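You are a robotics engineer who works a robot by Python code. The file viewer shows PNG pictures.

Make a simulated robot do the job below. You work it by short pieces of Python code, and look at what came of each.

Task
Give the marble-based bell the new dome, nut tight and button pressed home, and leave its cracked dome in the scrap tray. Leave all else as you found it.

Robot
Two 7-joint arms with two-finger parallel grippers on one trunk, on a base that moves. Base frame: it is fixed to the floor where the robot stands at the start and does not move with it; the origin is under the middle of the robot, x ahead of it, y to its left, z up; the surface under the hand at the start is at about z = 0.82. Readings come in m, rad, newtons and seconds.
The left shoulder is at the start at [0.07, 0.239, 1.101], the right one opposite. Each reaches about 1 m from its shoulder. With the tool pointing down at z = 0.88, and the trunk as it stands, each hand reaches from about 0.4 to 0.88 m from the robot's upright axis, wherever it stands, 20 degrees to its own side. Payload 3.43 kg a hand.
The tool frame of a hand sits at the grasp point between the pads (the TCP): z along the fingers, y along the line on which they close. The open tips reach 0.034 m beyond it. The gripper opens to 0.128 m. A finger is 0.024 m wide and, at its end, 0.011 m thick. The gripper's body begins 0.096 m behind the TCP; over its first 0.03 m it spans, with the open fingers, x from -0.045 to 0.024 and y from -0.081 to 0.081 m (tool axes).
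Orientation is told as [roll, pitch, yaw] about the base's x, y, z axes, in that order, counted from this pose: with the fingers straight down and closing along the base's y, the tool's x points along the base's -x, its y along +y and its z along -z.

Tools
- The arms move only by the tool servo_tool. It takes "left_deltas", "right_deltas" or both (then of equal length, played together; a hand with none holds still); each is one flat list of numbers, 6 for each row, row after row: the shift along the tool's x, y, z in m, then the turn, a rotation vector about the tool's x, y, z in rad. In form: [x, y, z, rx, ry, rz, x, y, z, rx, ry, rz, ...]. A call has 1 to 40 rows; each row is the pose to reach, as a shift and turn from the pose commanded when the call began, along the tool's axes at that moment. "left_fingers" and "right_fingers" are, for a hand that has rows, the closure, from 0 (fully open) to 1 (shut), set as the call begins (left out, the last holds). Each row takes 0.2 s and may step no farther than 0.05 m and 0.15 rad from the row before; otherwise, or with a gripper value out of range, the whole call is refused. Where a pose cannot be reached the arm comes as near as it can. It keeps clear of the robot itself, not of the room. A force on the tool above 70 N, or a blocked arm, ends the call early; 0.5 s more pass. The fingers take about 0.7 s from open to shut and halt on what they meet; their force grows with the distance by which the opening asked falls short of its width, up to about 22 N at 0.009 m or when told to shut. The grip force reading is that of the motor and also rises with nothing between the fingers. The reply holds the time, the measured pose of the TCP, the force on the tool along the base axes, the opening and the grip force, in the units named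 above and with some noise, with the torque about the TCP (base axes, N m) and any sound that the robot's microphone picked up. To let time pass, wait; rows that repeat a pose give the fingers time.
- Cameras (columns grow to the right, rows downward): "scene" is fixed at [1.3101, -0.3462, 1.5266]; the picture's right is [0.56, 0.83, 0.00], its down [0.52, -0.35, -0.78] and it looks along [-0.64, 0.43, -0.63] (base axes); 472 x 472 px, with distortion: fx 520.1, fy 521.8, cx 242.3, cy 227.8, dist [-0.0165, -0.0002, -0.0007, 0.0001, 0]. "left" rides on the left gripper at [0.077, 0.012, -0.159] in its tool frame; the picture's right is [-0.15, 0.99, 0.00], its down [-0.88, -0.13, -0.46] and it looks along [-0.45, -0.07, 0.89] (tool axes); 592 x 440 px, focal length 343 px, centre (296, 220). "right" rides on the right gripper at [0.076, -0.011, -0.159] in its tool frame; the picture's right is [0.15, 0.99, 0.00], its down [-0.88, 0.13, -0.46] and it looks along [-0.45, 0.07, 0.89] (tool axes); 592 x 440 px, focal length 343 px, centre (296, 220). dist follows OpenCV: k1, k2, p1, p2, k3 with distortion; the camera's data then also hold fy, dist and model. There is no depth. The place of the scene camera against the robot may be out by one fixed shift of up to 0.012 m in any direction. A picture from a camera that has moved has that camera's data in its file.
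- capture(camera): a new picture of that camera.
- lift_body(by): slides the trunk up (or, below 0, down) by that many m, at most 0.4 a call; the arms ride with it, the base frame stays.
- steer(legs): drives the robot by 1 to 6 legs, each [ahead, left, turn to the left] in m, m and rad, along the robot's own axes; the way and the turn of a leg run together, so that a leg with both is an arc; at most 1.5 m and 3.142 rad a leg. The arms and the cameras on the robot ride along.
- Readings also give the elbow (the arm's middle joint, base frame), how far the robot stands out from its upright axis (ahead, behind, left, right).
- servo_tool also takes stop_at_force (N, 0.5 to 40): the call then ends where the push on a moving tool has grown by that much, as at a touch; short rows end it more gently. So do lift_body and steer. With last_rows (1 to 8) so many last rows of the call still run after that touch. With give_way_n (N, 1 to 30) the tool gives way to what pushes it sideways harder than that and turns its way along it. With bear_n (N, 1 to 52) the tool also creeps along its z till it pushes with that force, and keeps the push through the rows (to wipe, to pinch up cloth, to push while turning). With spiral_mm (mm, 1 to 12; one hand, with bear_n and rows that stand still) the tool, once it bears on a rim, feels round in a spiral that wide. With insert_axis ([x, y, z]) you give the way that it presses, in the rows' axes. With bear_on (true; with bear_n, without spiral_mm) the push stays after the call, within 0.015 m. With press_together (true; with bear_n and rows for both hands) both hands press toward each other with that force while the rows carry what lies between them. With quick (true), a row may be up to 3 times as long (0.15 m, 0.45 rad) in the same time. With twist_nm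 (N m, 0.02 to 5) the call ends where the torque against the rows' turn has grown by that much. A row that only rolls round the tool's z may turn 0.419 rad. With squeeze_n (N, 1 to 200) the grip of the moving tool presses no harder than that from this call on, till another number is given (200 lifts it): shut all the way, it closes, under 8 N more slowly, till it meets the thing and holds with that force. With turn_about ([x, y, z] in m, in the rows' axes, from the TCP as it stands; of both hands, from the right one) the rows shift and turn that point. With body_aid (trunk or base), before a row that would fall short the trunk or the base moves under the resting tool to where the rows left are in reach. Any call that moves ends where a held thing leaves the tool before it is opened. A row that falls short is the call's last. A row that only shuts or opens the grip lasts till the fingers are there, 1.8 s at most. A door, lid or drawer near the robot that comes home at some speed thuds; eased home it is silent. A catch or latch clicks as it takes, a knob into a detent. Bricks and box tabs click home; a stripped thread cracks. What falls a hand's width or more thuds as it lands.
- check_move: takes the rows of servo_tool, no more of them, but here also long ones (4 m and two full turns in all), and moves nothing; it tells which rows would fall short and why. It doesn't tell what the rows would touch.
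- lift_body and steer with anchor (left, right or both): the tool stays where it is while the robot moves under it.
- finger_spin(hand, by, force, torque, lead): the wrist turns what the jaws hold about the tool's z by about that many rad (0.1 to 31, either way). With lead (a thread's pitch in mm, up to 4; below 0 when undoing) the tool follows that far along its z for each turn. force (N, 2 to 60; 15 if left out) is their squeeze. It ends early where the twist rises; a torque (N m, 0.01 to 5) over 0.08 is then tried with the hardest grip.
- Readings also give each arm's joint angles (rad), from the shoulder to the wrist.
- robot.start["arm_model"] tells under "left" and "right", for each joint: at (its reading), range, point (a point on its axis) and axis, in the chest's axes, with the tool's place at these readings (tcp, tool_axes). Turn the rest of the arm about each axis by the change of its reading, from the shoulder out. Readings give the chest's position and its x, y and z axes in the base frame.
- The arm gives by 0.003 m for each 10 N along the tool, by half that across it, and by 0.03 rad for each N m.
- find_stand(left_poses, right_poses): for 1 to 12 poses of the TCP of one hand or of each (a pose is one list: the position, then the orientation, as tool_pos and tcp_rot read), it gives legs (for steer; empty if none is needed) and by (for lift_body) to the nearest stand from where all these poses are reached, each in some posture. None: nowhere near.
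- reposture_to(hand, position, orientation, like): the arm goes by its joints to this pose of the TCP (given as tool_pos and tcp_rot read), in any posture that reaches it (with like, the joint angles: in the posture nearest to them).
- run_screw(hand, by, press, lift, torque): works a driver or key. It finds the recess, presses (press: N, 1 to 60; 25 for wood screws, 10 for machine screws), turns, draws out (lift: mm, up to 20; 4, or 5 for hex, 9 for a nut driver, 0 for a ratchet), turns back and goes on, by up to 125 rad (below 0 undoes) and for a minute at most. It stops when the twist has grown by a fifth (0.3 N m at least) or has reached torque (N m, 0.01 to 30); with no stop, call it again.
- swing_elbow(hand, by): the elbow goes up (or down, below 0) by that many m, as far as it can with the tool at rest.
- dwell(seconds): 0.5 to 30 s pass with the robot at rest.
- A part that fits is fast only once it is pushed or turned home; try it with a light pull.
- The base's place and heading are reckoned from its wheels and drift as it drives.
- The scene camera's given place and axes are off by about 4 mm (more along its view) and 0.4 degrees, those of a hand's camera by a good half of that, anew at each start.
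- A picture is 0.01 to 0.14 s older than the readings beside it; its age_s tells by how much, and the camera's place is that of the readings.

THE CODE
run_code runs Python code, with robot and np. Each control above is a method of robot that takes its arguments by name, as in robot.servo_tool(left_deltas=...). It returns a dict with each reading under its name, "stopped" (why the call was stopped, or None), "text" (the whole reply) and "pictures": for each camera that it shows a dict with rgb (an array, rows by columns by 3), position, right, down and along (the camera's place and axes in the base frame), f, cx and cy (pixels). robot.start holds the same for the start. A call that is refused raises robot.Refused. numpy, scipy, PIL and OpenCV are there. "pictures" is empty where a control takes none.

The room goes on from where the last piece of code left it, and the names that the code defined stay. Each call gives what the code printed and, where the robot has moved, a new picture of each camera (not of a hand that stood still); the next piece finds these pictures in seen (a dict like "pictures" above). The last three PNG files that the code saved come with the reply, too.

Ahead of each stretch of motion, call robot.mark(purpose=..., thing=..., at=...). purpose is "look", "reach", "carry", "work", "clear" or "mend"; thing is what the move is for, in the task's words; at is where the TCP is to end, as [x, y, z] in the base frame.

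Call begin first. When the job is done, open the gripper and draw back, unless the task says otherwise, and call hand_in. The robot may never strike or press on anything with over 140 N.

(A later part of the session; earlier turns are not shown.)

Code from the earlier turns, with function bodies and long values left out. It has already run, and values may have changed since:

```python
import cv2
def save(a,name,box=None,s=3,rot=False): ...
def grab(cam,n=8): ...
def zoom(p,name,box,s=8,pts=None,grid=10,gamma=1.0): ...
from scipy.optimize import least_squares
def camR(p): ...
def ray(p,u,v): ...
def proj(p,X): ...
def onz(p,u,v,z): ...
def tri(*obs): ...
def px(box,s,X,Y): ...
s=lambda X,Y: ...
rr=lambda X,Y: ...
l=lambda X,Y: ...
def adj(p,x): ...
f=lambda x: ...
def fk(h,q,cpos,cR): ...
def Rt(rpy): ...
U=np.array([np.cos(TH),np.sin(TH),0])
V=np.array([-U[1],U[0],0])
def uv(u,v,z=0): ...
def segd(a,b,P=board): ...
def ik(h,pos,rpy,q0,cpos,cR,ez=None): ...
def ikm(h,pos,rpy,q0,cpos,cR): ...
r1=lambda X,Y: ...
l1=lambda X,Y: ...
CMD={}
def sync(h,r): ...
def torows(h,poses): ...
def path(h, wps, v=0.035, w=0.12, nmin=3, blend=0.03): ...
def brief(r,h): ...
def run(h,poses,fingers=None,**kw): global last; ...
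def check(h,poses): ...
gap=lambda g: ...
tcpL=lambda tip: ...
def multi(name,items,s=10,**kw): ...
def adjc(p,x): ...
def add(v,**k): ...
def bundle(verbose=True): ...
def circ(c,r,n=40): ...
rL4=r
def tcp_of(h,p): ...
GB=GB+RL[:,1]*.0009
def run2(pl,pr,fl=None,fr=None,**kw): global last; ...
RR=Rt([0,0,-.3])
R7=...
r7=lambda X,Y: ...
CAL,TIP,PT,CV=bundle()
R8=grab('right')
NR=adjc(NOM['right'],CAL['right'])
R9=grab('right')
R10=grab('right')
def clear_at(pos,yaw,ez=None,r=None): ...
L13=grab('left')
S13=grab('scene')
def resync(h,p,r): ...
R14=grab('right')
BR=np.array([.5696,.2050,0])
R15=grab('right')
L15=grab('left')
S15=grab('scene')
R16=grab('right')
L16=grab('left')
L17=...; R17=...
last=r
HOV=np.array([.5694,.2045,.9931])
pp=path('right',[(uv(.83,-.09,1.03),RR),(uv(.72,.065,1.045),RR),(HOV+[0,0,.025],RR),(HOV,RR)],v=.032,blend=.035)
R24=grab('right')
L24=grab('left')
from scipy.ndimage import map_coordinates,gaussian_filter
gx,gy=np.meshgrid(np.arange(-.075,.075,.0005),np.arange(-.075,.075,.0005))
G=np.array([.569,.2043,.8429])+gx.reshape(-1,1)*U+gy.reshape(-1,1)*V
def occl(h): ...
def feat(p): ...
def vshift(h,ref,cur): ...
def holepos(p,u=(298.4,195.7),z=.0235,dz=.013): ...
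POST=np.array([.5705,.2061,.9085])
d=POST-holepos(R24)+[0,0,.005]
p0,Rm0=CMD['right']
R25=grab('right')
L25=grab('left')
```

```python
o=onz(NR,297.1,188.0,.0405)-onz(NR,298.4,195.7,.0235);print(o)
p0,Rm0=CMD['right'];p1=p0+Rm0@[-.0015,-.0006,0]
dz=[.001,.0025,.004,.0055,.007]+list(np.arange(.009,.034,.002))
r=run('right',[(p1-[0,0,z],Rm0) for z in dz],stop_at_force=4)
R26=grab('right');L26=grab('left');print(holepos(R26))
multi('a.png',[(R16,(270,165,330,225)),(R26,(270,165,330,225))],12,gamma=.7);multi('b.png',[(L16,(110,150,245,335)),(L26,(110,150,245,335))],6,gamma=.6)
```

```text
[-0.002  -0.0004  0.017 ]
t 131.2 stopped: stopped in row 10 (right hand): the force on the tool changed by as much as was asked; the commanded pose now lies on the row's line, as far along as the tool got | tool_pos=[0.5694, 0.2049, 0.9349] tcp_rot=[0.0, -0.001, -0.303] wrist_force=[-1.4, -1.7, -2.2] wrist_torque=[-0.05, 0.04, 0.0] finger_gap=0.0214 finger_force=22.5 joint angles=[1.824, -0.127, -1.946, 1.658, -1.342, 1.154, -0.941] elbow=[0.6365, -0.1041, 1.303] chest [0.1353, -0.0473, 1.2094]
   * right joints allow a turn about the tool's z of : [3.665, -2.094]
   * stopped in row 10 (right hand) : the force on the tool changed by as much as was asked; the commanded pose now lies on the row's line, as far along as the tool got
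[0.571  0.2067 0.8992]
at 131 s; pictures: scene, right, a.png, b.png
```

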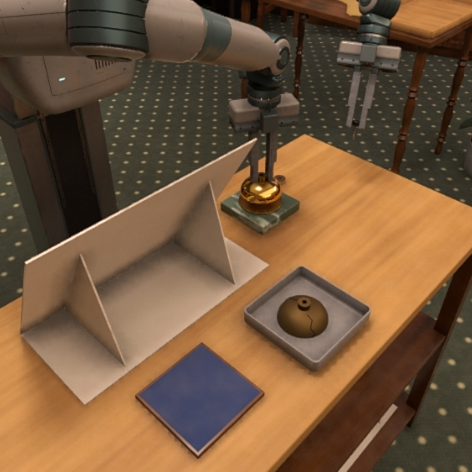

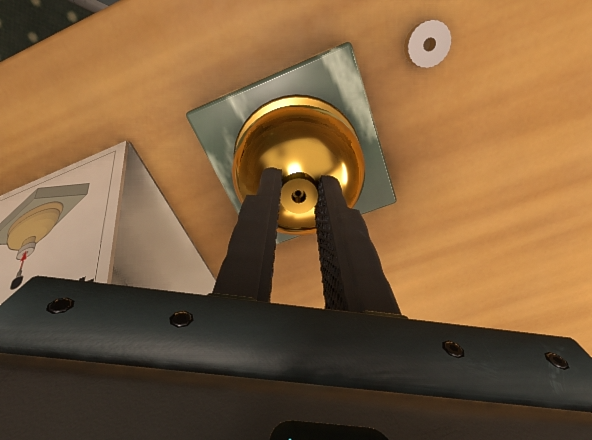

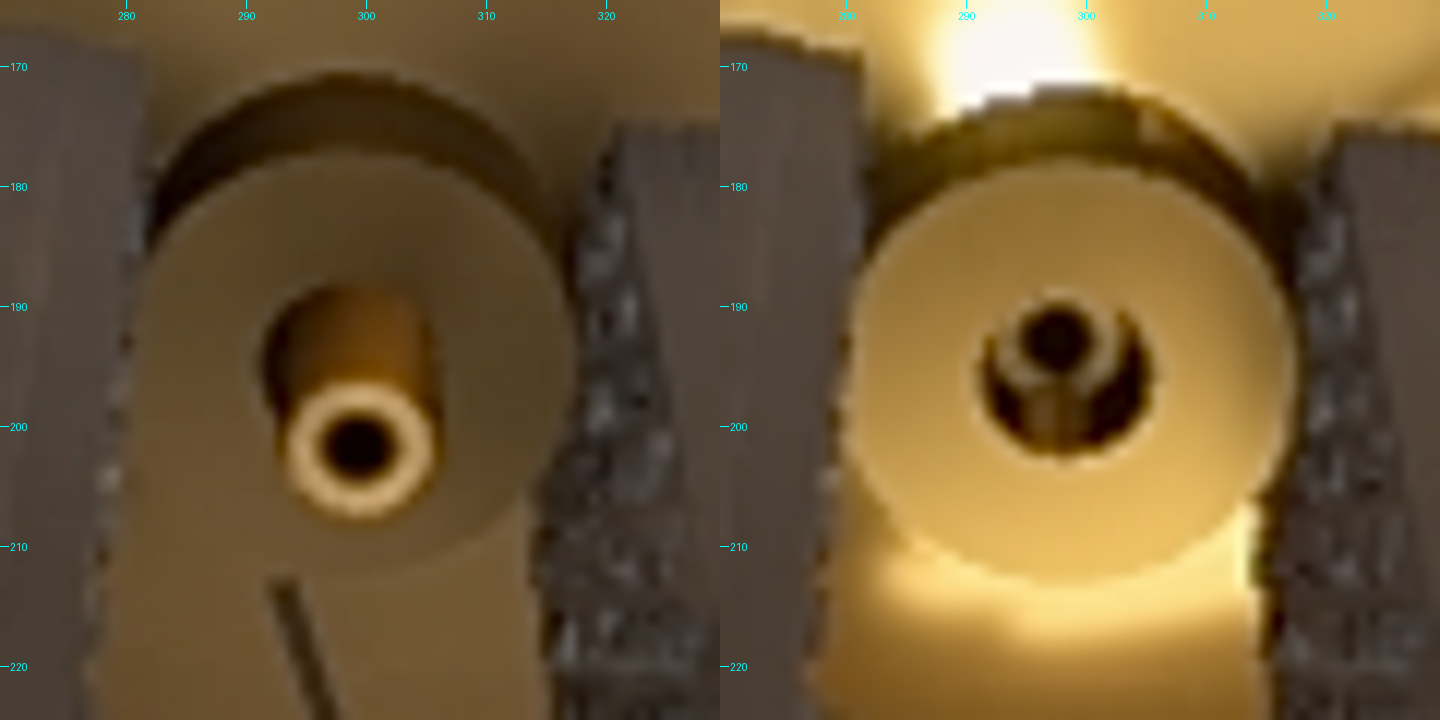

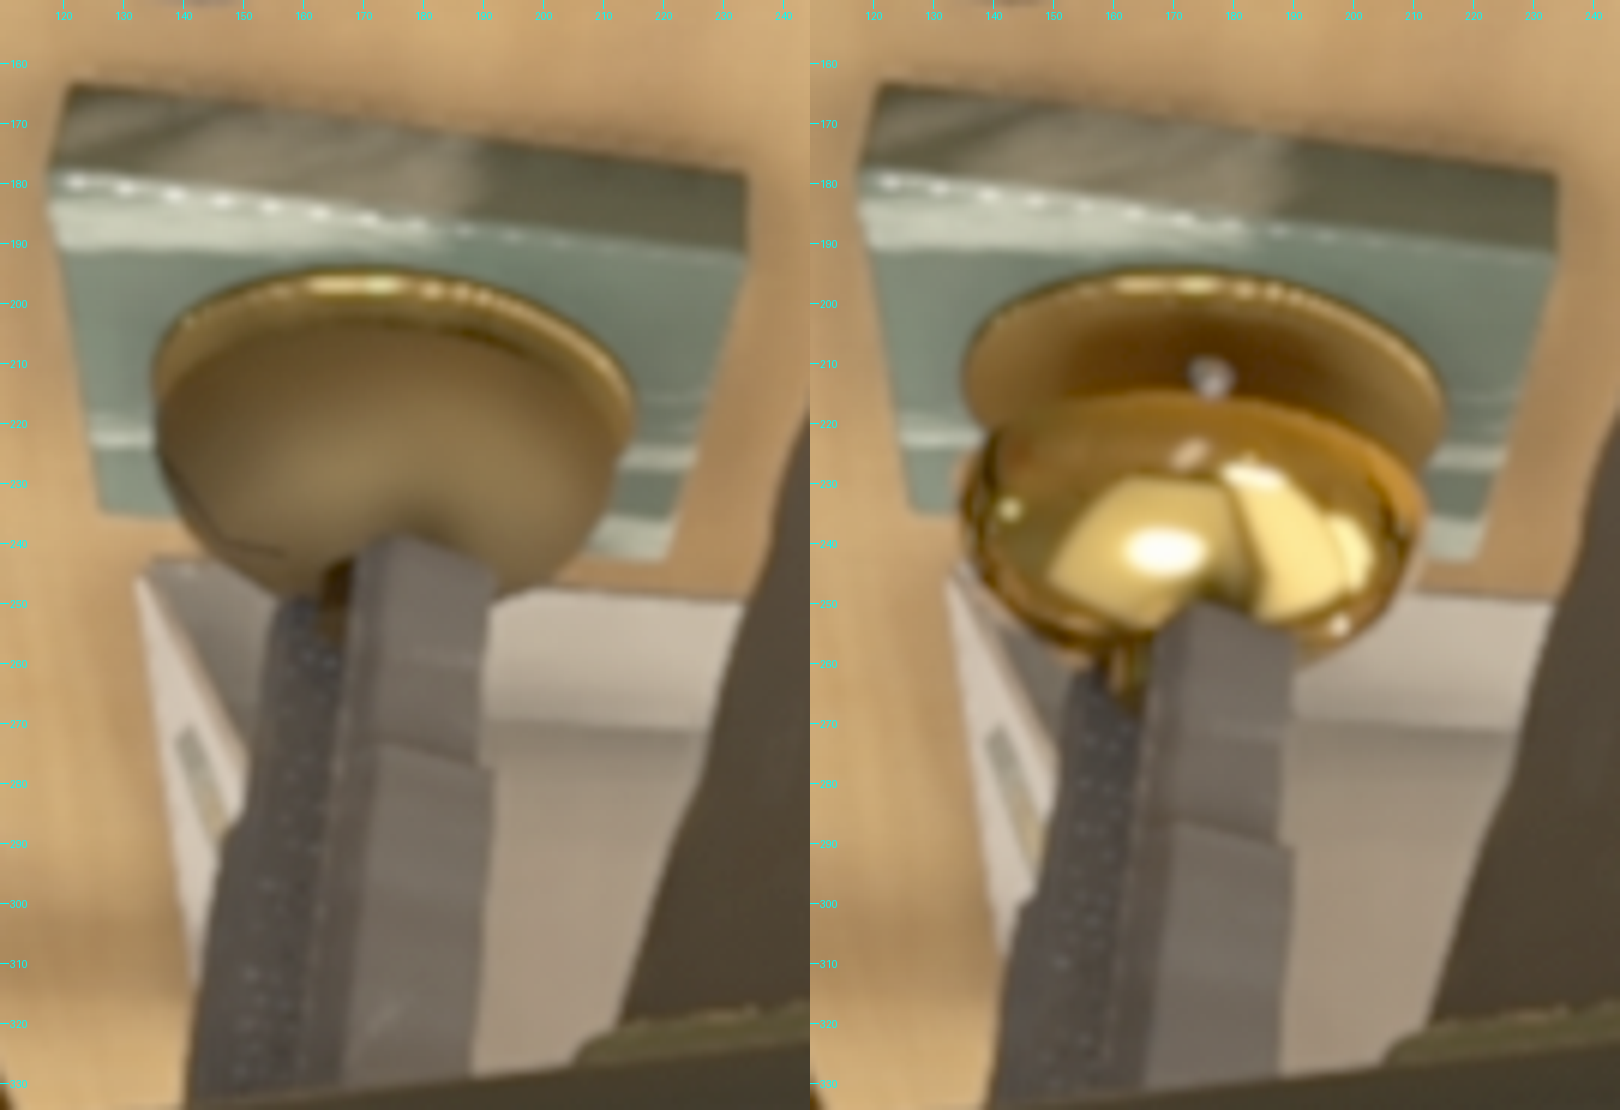

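```python
p0,Rm0=CMD['right'];p1=p0+[-.0005,-.0007,0]
r=run('right',[(p1-[0,0,z],Rm0) for z in np.arange(.001,.0195,.002)],stop_at_force=5)
R27=grab('right');L27=grab('left');print(holepos(R27))
multi('a.png',[(R16,(270,165,330,225)),(R27,(270,165,330,225))],12,gamma=.7);multi('b.png',[(L16,(110,150,245,335)),(L27,(110,150,245,335))],6,gamma=.6)
```

```text
t 133.9 stopped: stopped in row 10 (right hand): the force on the tool changed by as much as was asked; the commanded pose now lies on the row's line, as far along as the tool got | tool_pos=[0.5689, 0.2036, 0.9206] tcp_rot=[0.001, -0.001, -0.303] wrist_force=[0.0, -0.6, 0.1] wrist_torque=[-0.01, 0.01, 0.0] finger_gap=0.0214 finger_force=22.3 joint angles=[1.799, -0.131, -1.963, 1.655, -1.367, 1.138, -0.932] elbow=[0.6357, -0.1028, 1.2921] chest [0.1352, -0.0472, 1.2093]
   * right joints allow a turn about the tool's z of : [3.665, -2.094]
   * stopped in row 10 (right hand) : the force on the tool changed by as much as was asked; the commanded pose now lies on the row's line, as far along as the tool got
[0.571  0.2063 0.8834]
at 134 s; pictures: scene, right, a.png, b.png
```

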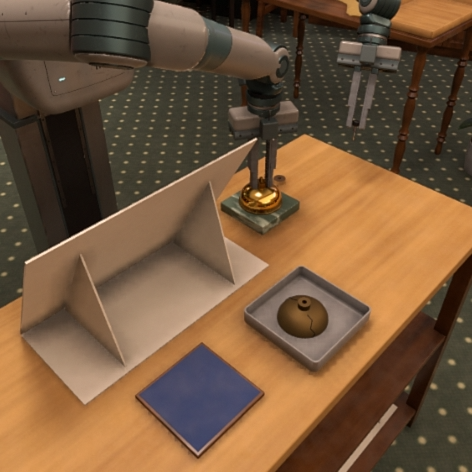

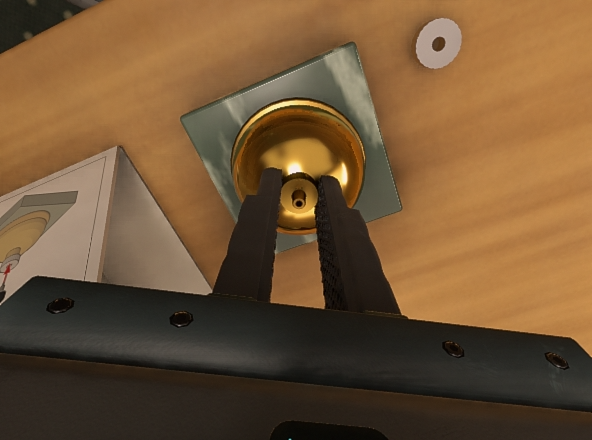

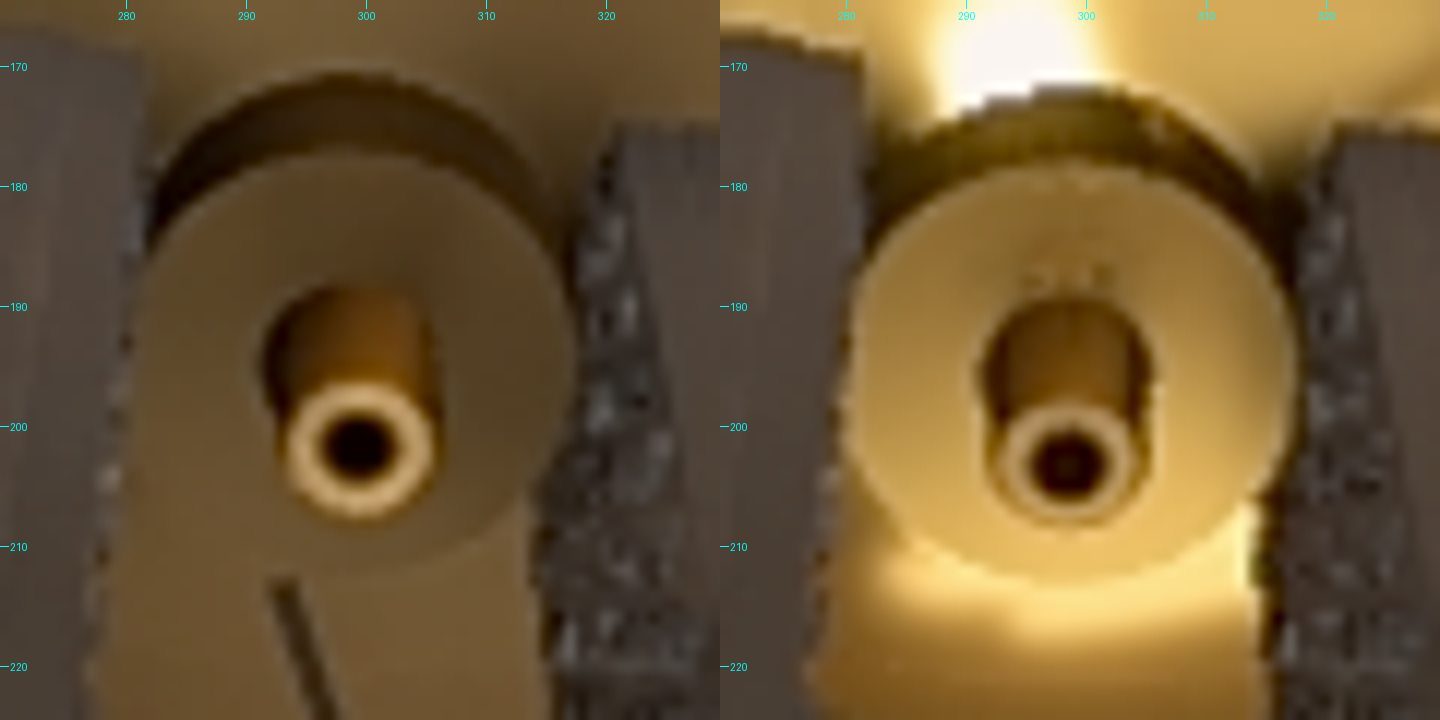

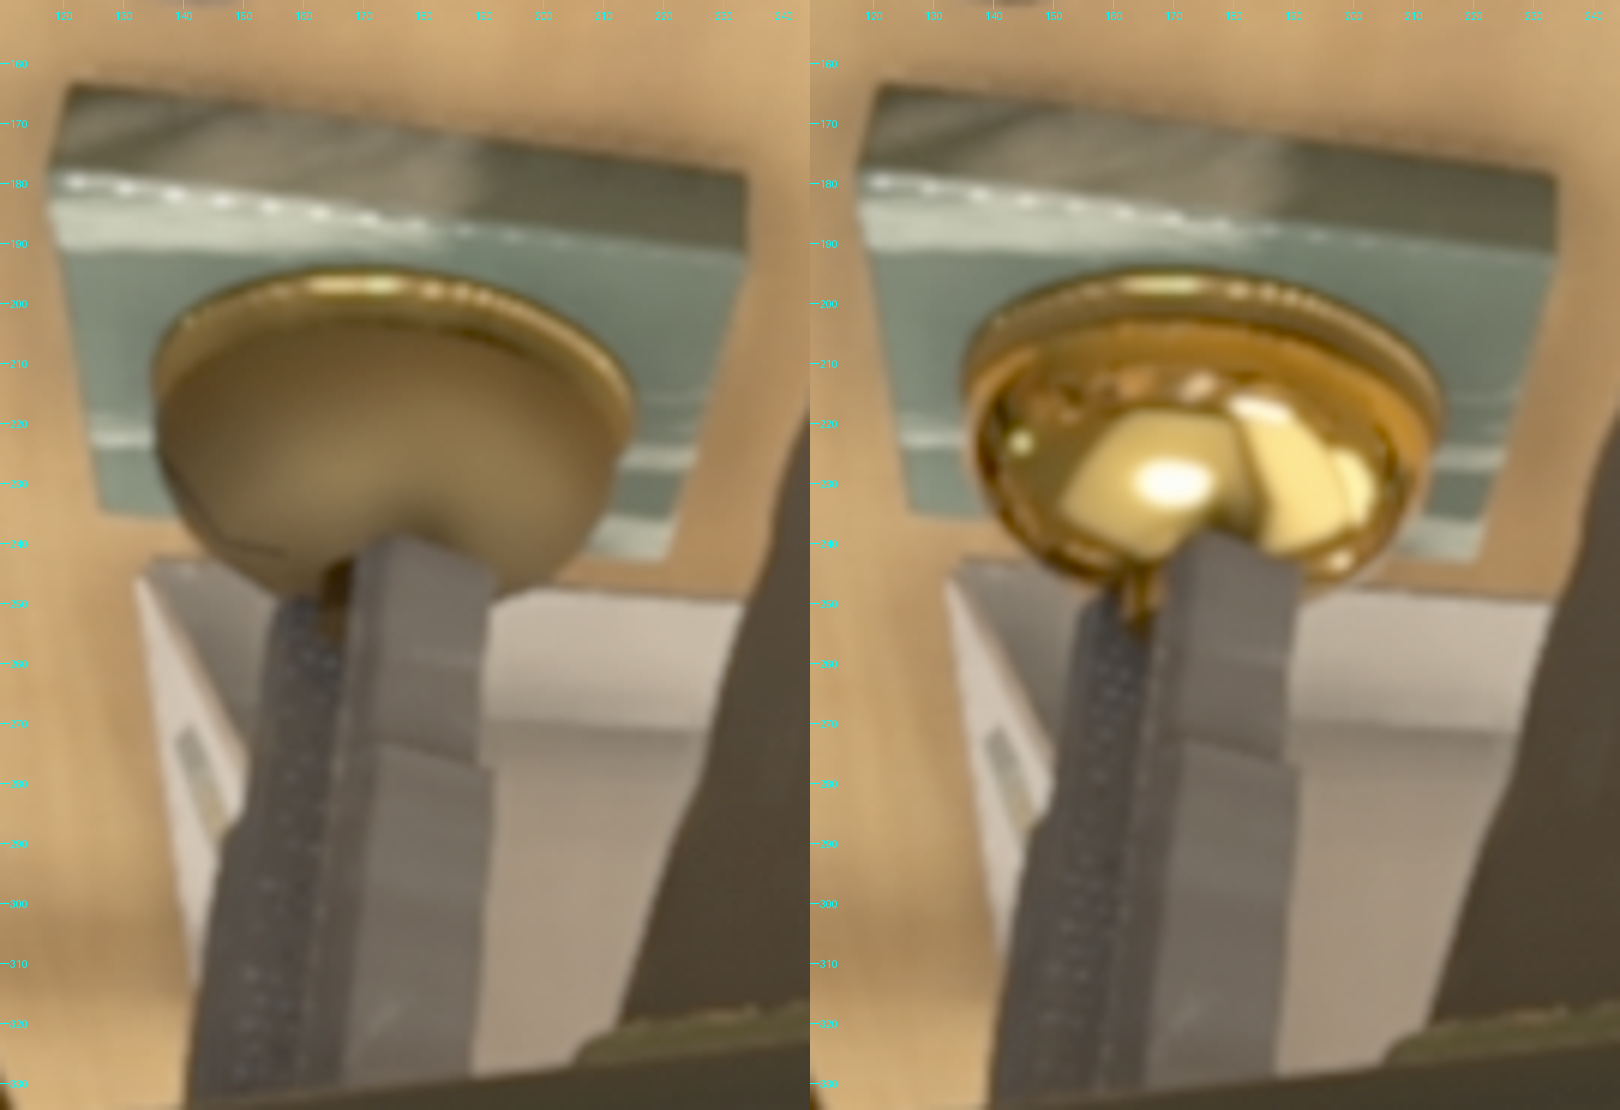

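```python
CMD['right']=(np.array([.5693,.2041,.9204]),Rt([.001,-.001,-.303]))
robot.mark(purpose="clear",thing="new dome",at=[.569,.204,.965])
r=run('right',[CMD['right']],fingers=gap(.044))
robot.mark(purpose="reach",thing="nut",at=[.5042,.3058,.8575])
NUTP=np.array([.5042,.3058,0])
pp=path('right',[(BR+[0,0,.97],RR),(NUTP+[0,0,.945],RR),(NUTP+[0,0,.872],RR)],v=.025,blend=.02)
print(len(pp),check('right',pp))
r=run('right',pp)
R28=grab('right');T,Rm=tcp_of('right',R28);print(T)
multi('a.png',[(R14,(255,150,345,230)),(R28,(255,150,345,230))],9,gamma=.7)
```

```text
t 134.5 stopped: None | tool_pos=[0.5686, 0.2032, 0.9206] tcp_rot=[0.0, -0.001, -0.303] wrist_force=[0.3, -0.2, 0.0] wrist_torque=[0.04, 0.01, 0.06] finger_gap=0.0434 finger_force=0.0 joint angles=[1.799, -0.131, -1.963, 1.656, -1.367, 1.138, -0.932] elbow=[0.6346, -0.1016, 1.2927] chest [0.1352, -0.0472, 1.2094]
   * left_mean force : [0.14, 0.23, 0.15]
   * right_mean force : [0.02, -0.38, 0.07]
   * right joints allow a turn about the tool's z of : [3.665, -2.094]
12 every row is in reach
t 137.4 stopped: None | tool_pos=[0.5035, 0.3063, 0.8711] tcp_rot=[0.001, -0.002, -0.293] wrist_force=[0.7, 0.8, 0.6] wrist_torque=[-0.01, -0.03, -0.01] finger_gap=0.0434 finger_force=0.0 joint angles=[1.653, -0.396, -1.946, 1.384, -1.417, 1.185, -0.902] elbow=[0.5855, -0.0029, 1.2297] chest [0.1346, -0.0476, 1.2111]
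   * right joints allow a turn about the tool's z of : [3.84, -2.094]
[0.5033 0.3045 0.8709]
at 137 s; pictures: scene, right, a.png
```

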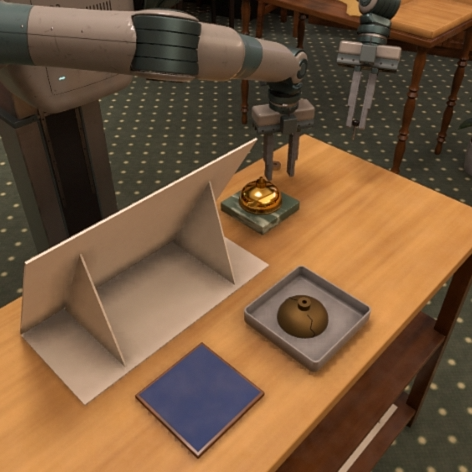

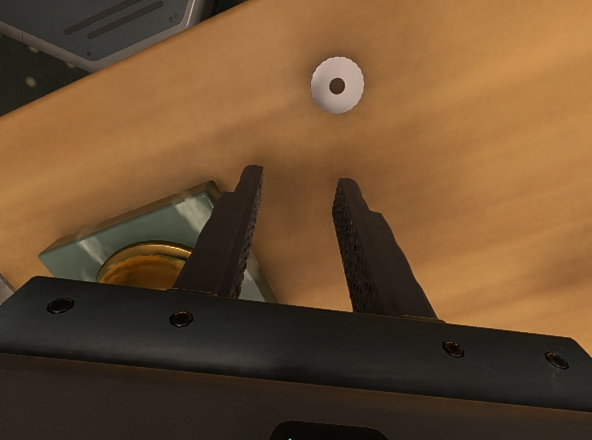

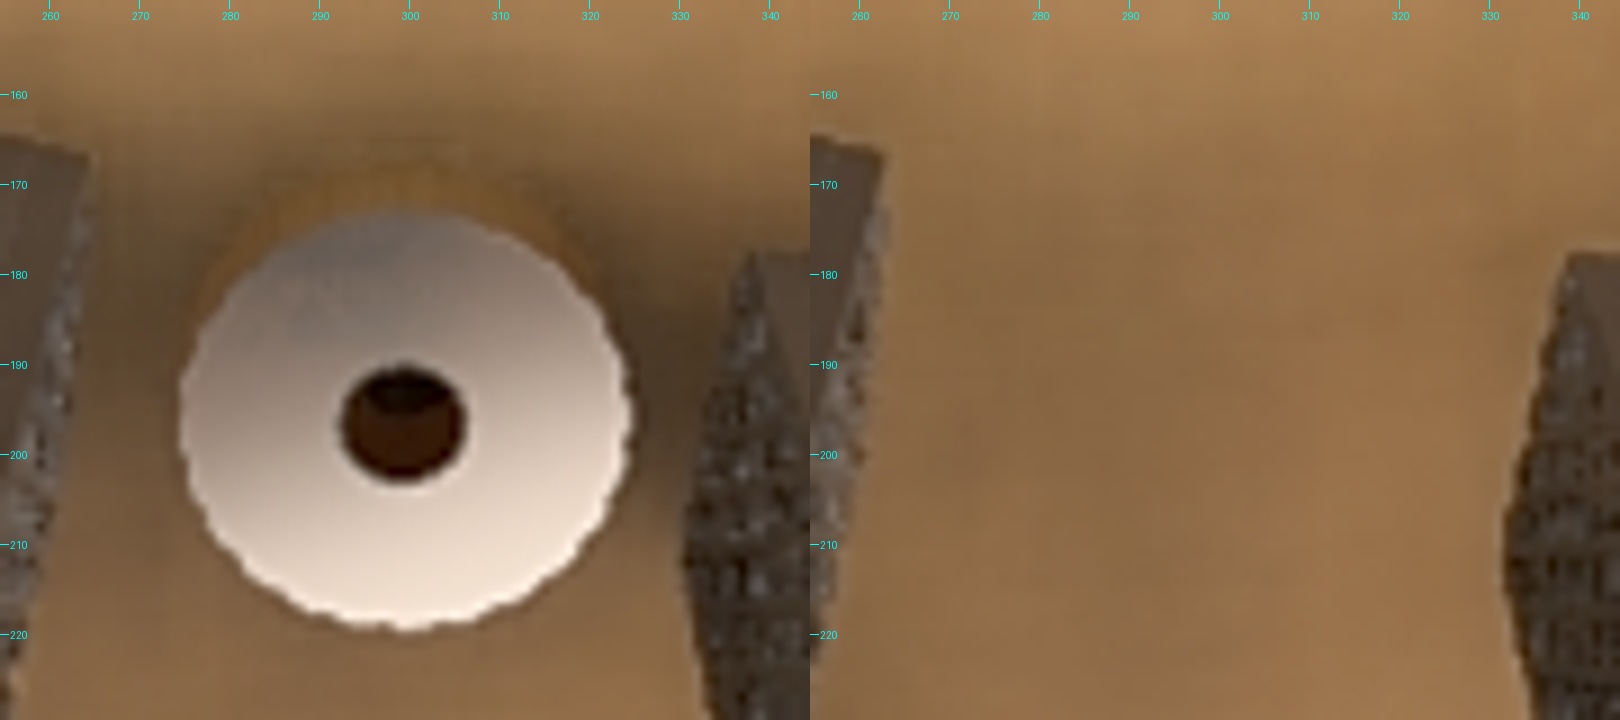

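```python
for n,p,u in(('R14',R14,(299.3,196.7)),('R15',R15,(436,44.5)),('R17',R17,(407.5,44)),('R24',R24,(410.5,45.5)),('R27',R27,(438.5,43.5)),('R28',R28,(336.7,86))):
    X=onz(adjc(p,CAL['right']),*u,.8345);print(n,X,X@U,X@V)
S28=grab('scene');L28=grab('left')
multi('a.png',[(p,(240,145,310,210)) for p in(S13,S15,S28)],8)
multi('b.png',[(p,(20,60,220,220)) for p in(L13,L15,L28)],3,grid=20)
zoom(R28,'c.png',(295,45,380,125),10)
```

```text
R14 [0.5032 0.3072 0.8345] 0.5587768525503382 0.18807319556577184
R15 [0.5068 0.3066 0.8345] 0.5621236447366611 0.18667221250064273
R17 [0.5067 0.305  0.8345] 0.5617172091314353 0.18516689454703583
R24 [0.5058 0.3055 0.8345] 0.5609628588411774 0.1858691129190507
R27 [0.5058 0.3048 0.8345] 0.5607936803914721 0.18514198977439558
R28 [0.4495 0.333  0.8345] 0.5120822646728725 0.2251461419886996
at 137 s; pictures: a.png, b.png, c.png
```

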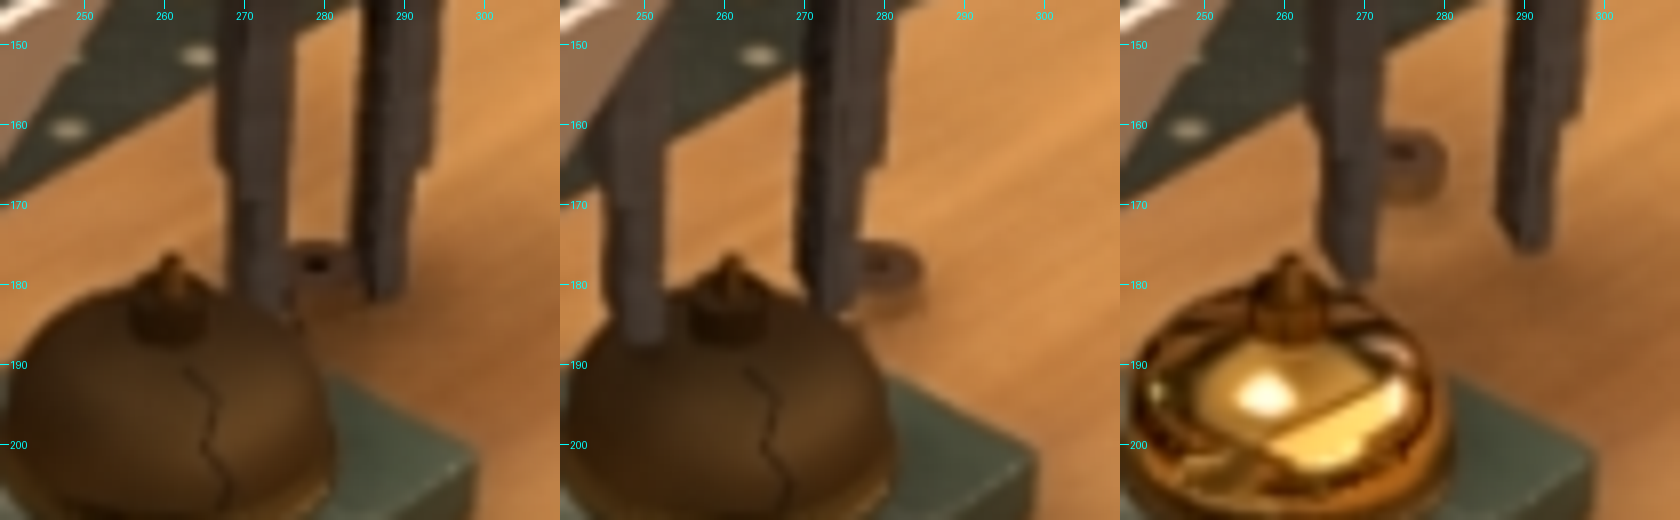

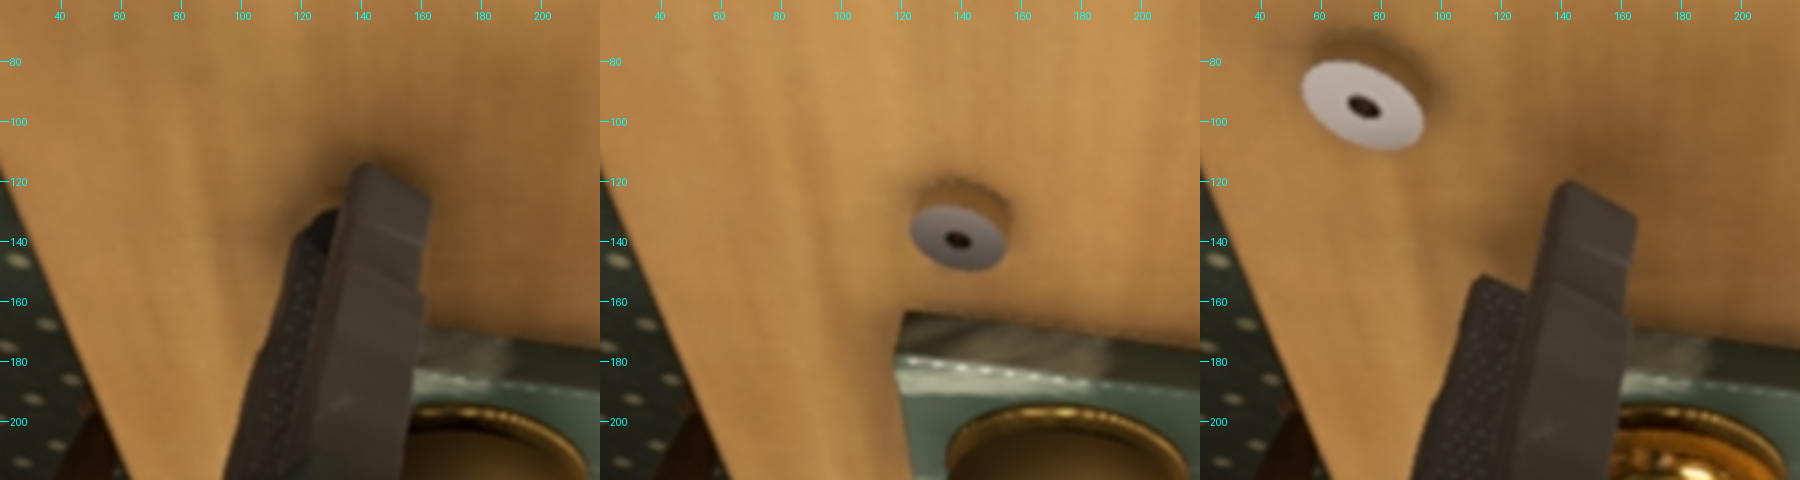

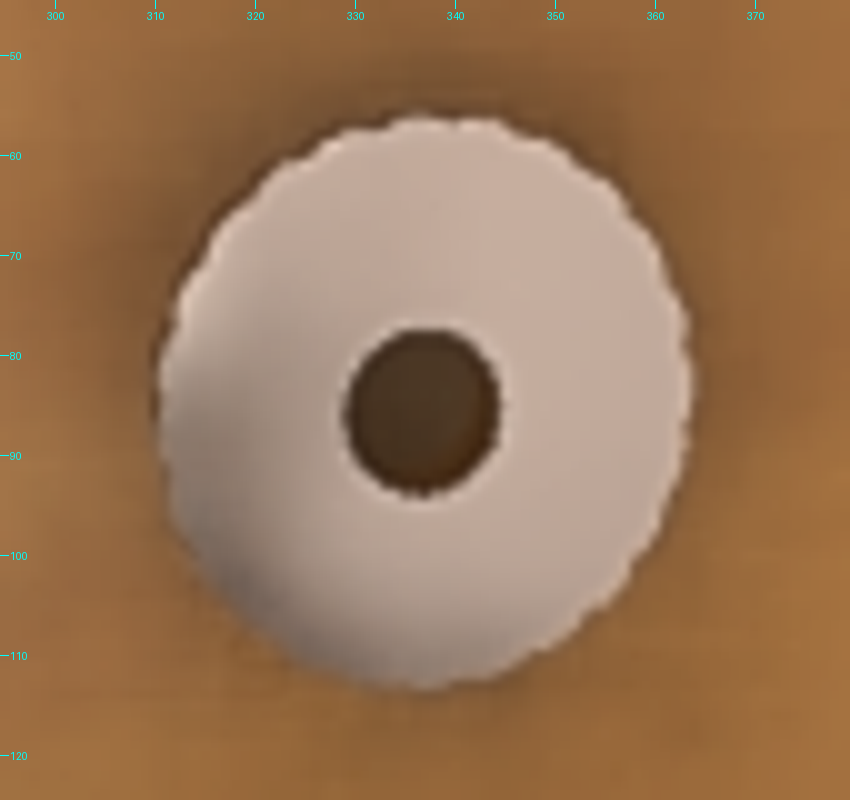

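```python
q=grab('right',2);print('still?',np.abs(q['rgb'][50:120,300:370].astype(int)-R28['rgb'][50:120,300:370]).mean())
o=onz(NR,336.7,85.7,.8710-.8345);print(o)
CMD['right']=(np.array([.5034,.3054,.871]),Rt([.001,-.001,-.297]))
p0,Rm0=CMD['right'];N2=p0+Rm0@[o[0],o[1],0];N2[2]=0;print(N2)
pp=path('right',[((p0*[1,1,0]+N2)/2+[0,0,.882],RR),(N2+[0,0,.878],RR),(N2+[0,0,.870],RR)],v=.02,blend=.01)
c=check('right',pp+[(N2+[0,0,.857],RR)]);print(len(pp),c)
if 'every row' in c:
    robot.mark(purpose="mend",thing="nut",at=[float(N2[0]),float(N2[1]),.8575])
    r=run('right',pp)
    R29=grab('right');print(tcp_of('right',R29)[0])
    zoom(R29,'a.png',(255,150,345,230),10,gamma=.7)
```

```text
still? 0.7089115646258504
[0.06   0.0116 0.0365]
[0.4494 0.3341 0.    ]
6 right hand would fall short: row 4, 5, 6, 7 (row 4: joint 2 at its end (1 is at the shoulder); short by 0.01 m and 0.0 rad; no clear posture reaches the last pose from here; it does with the base 0.071 m ahead and 0.071 to the left; it does with the tool turned by [0.07, 0.244, 0.0] rad about the base axes; with body_aid the robot looks for a place from which the rows are in reach)
at 137 s; pictures: scene
```

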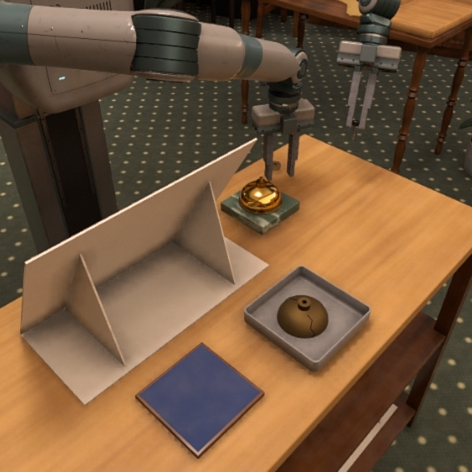

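```python
cp=np.array(last['chest position']);cR=np.array(last['chest axes']).T
qR=np.array(last['right_joint angles']);qLb=np.array(rL4['left_joint angles'])
for du,dv,dz in[(0,0,0),(0,0,-.06),(0,.03,0),(0,.05,0),(0,.07,0),(-.03,0,0),(-.03,.03,0),(-.05,.03,0),(-.03,.05,0),(0,.05,-.08),(-.03,.05,-.08)]:
    c2=cp+uv(du,dv,dz)
    a=ikm('right',N2+[0,0,.857],[0,0,-.3],qR,c2,cR);b=ikm('left',GB,[0,-.25,-1.1],qLb,c2,cR)
    print(du,dv,dz,'right',a[0].round(2),round(a[2],3),a[1][3],'left',round(b[2],3))
for yaw in(-.3,-.7,-1.1):
  for pit in(.08,.15,.22):
    a=ikm('right',N2+[0,0,.828]-Rt([0,pit,yaw])[:,2]*.029,[0,pit,yaw],qR,cp,cR);print(yaw,pit,a[0].round(2),round(a[2],3))
```

```text
0 0 0 right [ 1.24 -0.44 -1.59  1.32 -1.89  1.61 -0.88] -0.038 [0.5503 0.0111 1.0889] left 0.078
0 0 -0.06 right [ 1.39 -0.44 -1.57  1.36 -1.74  1.61 -0.83] -0.042 [0.5636 0.0157 1.0861] left 0.126
0 0.03 0 right [ 1.25 -0.37 -1.6   1.44 -1.88  1.62 -0.83] 0.036 [0.5643 0.0159 1.0879] left 0.015
0 0.05 0 right [ 1.25 -0.32 -1.6   1.51 -1.87  1.62 -0.81] 0.084 [0.5722 0.0189 1.0876] left -0.027
0 0.07 0 right [ 1.26 -0.27 -1.61  1.58 -1.87  1.62 -0.78] 0.13 [0.5791 0.0217 1.0875] left -0.07
-0.03 0 0 right [ 1.25 -0.44 -1.57  1.24 -1.89  1.6  -0.96] -0.035 [0.5231 0.0038 1.0927] left 0.06
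-0.03 0.03 0 right [ 1.25 -0.36 -1.58  1.36 -1.88  1.61 -0.92] 0.042 [0.5373 0.0074 1.0901] left 0.002
-0.05 0.03 0 right [ 1.26 -0.36 -1.57  1.31 -1.88  1.6  -0.97] 0.042 [0.5192 0.003  1.0941] left -0.009
-0.03 0.05 0 right [ 1.26 -0.31 -1.58  1.44 -1.88  1.61 -0.89] 0.091 [0.5454 0.0097 1.0895] left -0.038
0 0.05 -0.08 right [ 1.45 -0.33 -1.57  1.55 -1.68  1.6  -0.75] 0.076 [0.5872 0.0252 1.0856] left 0.03
-0.03 0.05 -0.08 right [ 1.46 -0.31 -1.57  1.48 -1.68  1.59 -0.84] 0.087 [0.561  0.0147 1.0893] left 0.014
-0.3 0.08 [ 1.23 -0.41 -1.57  1.32 -1.84  1.57 -0.91] -0.008
-0.3 0.15 [ 1.24 -0.39 -1.57  1.31 -1.77  1.52 -0.95] 0.016
-0.3 0.22 [ 1.25 -0.36 -1.57  1.3  -1.71  1.47 -0.98] 0.04
-0.7 0.08 [ 1.23 -0.39 -1.57  1.36 -1.87  1.56 -0.49] 0.007
-0.7 0.15 [ 1.23 -0.36 -1.57  1.38 -1.83  1.49 -0.5 ] 0.045
-0.7 0.22 [ 1.24 -0.32 -1.57  1.4  -1.79  1.43 -0.52] 0.083
-1.1 0.08 [ 1.22 -0.39 -1.57  1.39 -1.91  1.56 -0.07] 0.014
-1.1 0.15 [ 1.22 -0.34 -1.57  1.44 -1.9   1.49 -0.06] 0.059
-1.1 0.22 [ 1.22 -0.3  -1.57  1.49 -1.9   1.42 -0.06] 0.103
at 137 s; pictures: none, as the robot has not moved
```

```python
robot.mark(purpose="mend",thing="nut",at=[float(N2[0]),float(N2[1]),.8575])
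r=robot.steer(legs=[[0,0.042,0]]);last=r;brief(r,'right');print(r['robot x, y, heading'])
R29=grab('right');resync('right',R29,r)
def findhole(p,guess,rad=16):
    g=p['rgb'].astype(float)[...,2];u,v=guess
    for k in range(4):
        yy,xx=np.mgrid[:440,:592];d=np.hypot(xx-u,yy-v);m=d<rad
        ring=np.median(g[(d>rad*.7)&m]);lo=np.percentile(g[m],10);w=np.clip(((ring*.75+lo*.25)-g)/((ring-lo)*.5),0,1)*m
        u,v=(w*xx).sum()/w.sum(),(w*yy).sum()/w.sum();rad=max(12,rad-2)
    return u,v
g=proj(adjc(R29,CAL['right']),N2+[0,0,.8345])[0];u=findhole(R29,g);print(g,u)
p0,Rm0=CMD['right'];o=onz(NR,*u,p0[2]-.8345);N2=p0+Rm0@[o[0],o[1],0];N2[2]=0;print(N2)
pp=path('right',[((p0*[1,1,0]+N2)/2+[0,0,.878],RR),(N2+[0,0,.875],RR),(N2+[0,0,.870],RR)],v=.02,blend=.01)
c=check('right',pp+[(N2+[0,0,.857],RR)]);print(len(pp),c)
if 'every row' in c and np.hypot(*(g-u))<10:
    r=run('right',pp)
    R30=grab('right');print(tcp_of('right',R30)[0],findhole(R30,(298.4,187)))
    zoom(R30,'a.png',(255,150,345,230),10,gamma=.7)
```

```text
t 139.1 stopped: None | tool_pos=[0.4965, 0.3433, 0.8729] tcp_rot=[0.001, -0.002, -0.295] wrist_force=[0.2, 0.7, 0.3] wrist_torque=[-0.01, 0.01, -0.04] finger_gap=0.0434 finger_force=0.2 joint angles=[1.655, -0.394, -1.946, 1.386, -1.417, 1.185, -0.902] elbow=[0.5792, 0.0369, 1.2316] chest [0.1252, -0.0061, 1.2123]
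[0.1204, -0.0091, 0.206]
[267.7298 111.0963] (np.float64(265.7698833510075), np.float64(129.7571580063627))
[0.4597 0.3304 0.    ]
5 every row is in reach
at 139 s; pictures: scene, right, left
```

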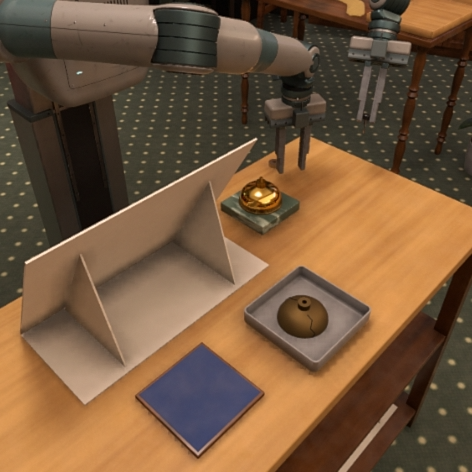

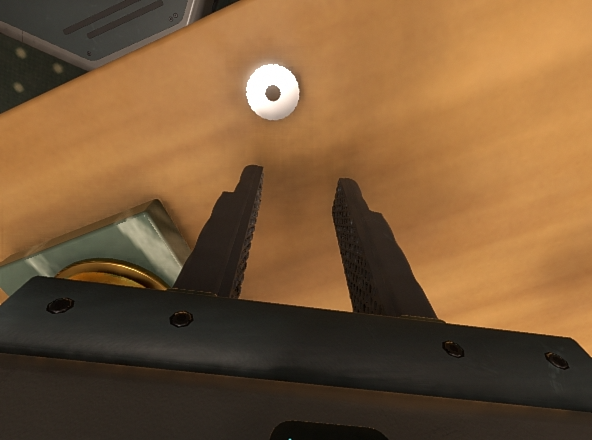

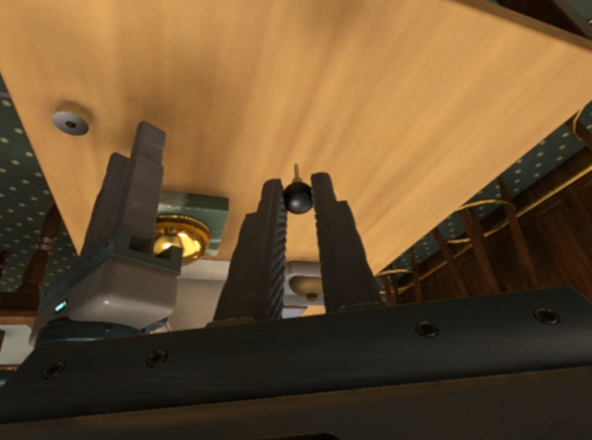

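```python
R29b=grab('right');S29=grab('scene');L29=grab('left')
print(R29['position'],R29b['position'],findhole(R29,(273,93)),findhole(R29b,(273,93)))
for n,p,u,c in(('R28',R28,(336.7,85.7),(213,180)),('R29',R29b,findhole(R29b,(273,93)),(158,198))):
    print(n,onz(adjc(p,CAL['right']),*u,.8345),onz(adjc(p,CAL['right']),*c,.823))
multi('a.png',[(p,(240,140,310,205)) for p in(S28,S29)],10)
multi('b.png',[(p,(0,150,280,300)) for p in(R28,R29b)],3,grid=20,gamma=.7)
```

```text
[0.4199 0.3557 1.0307] [0.4199 0.3557 1.0307] (np.float64(272.54606274297083), np.float64(92.77437241961246)) (np.float64(272.5451201495463), np.float64(92.77420327433894))
R28 [0.4493 0.333  0.8345] [0.4953 0.2506 0.823 ]
R29 [0.4404 0.3384 0.8345] [0.4947 0.2511 0.823 ]
at 139 s; pictures: a.png, b.png
```

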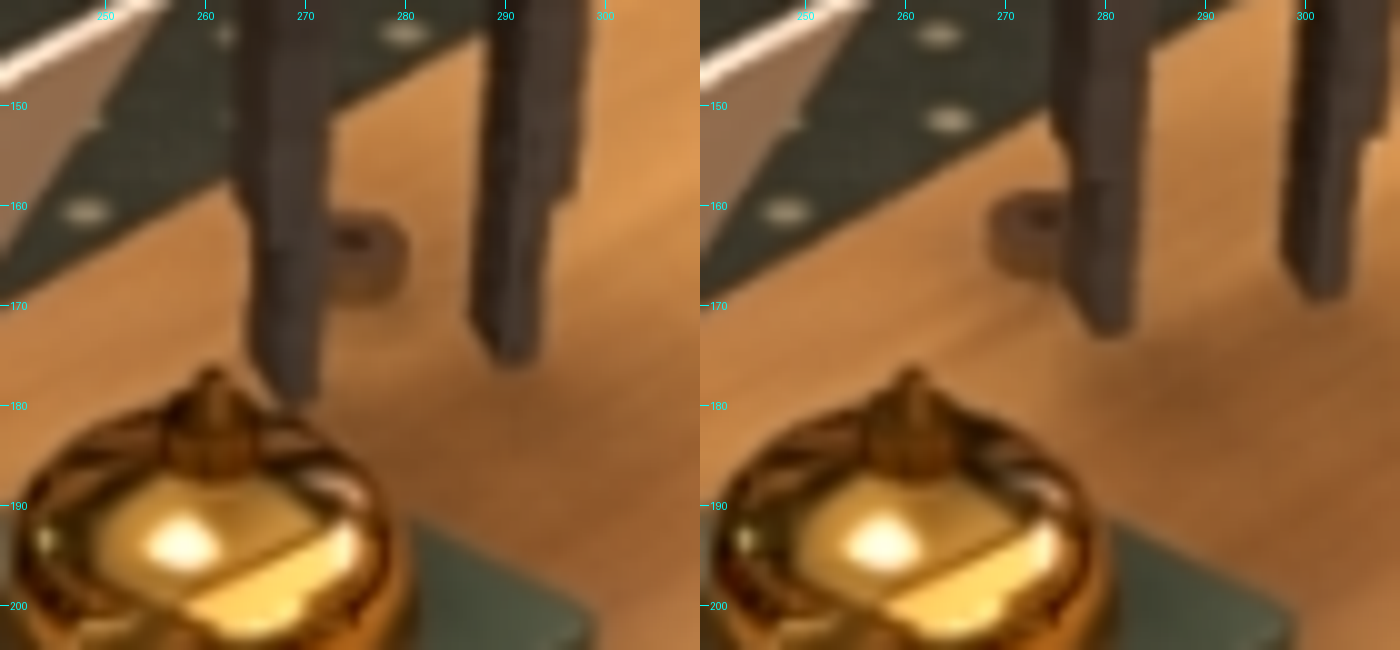

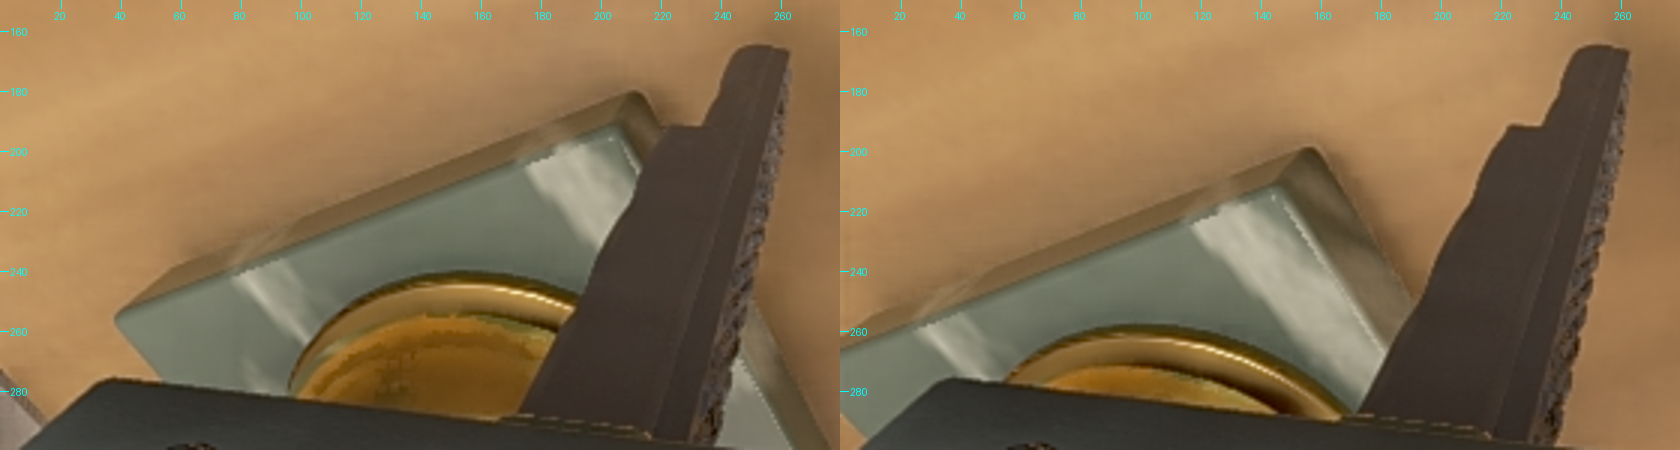

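```python
p0,Rm0=CMD['right'];o=onz(NR,272.55,92.8,p0[2]-.8345);N2=p0+Rm0@[o[0],o[1],0];N2[2]=0;print(N2)
pp=path('right',[((p0*[1,1,0]+N2)/2+[0,0,.878],RR),(N2+[0,0,.875],RR),(N2+[0,0,.871],RR)],v=.02,blend=.01)
c=check('right',pp+[(N2+[0,0,.857],RR)]);print(len(pp),c)
if 'every row' in c:
    r=run('right',pp)
    R30=grab('right');u=findhole(R30,(298.4,187));print(tcp_of('right',R30)[0],u,onz(adjc(R30,CAL['right']),*u,.8345))
    zoom(R30,'a.png',(255,150,345,230),10,gamma=.7)
```

```text
[0.4408 0.3377 0.    ]
6 every row is in reach
t 140.8 stopped: None | tool_pos=[0.4405, 0.3405, 0.8707] tcp_rot=[-0.002, -0.002, -0.304] wrist_force=[0.5, 0.2, 0.3] wrist_torque=[0.01, 0.02, 0.02] finger_gap=0.0434 finger_force=0.1 joint angles=[1.593, -0.407, -1.864, 1.501, -1.531, 1.271, -0.731] elbow=[0.5738, 0.0422, 1.2076] chest [0.127, -0.0065, 1.2082]
   * right joints allow a turn about the tool's z of : [3.665, -2.269]
[0.4411 0.3413 0.872 ] (np.float64(296.90211219622984), np.float64(185.94685441744267)) [0.4408 0.3404 0.8345]
at 141 s; pictures: scene, right, a.png
```

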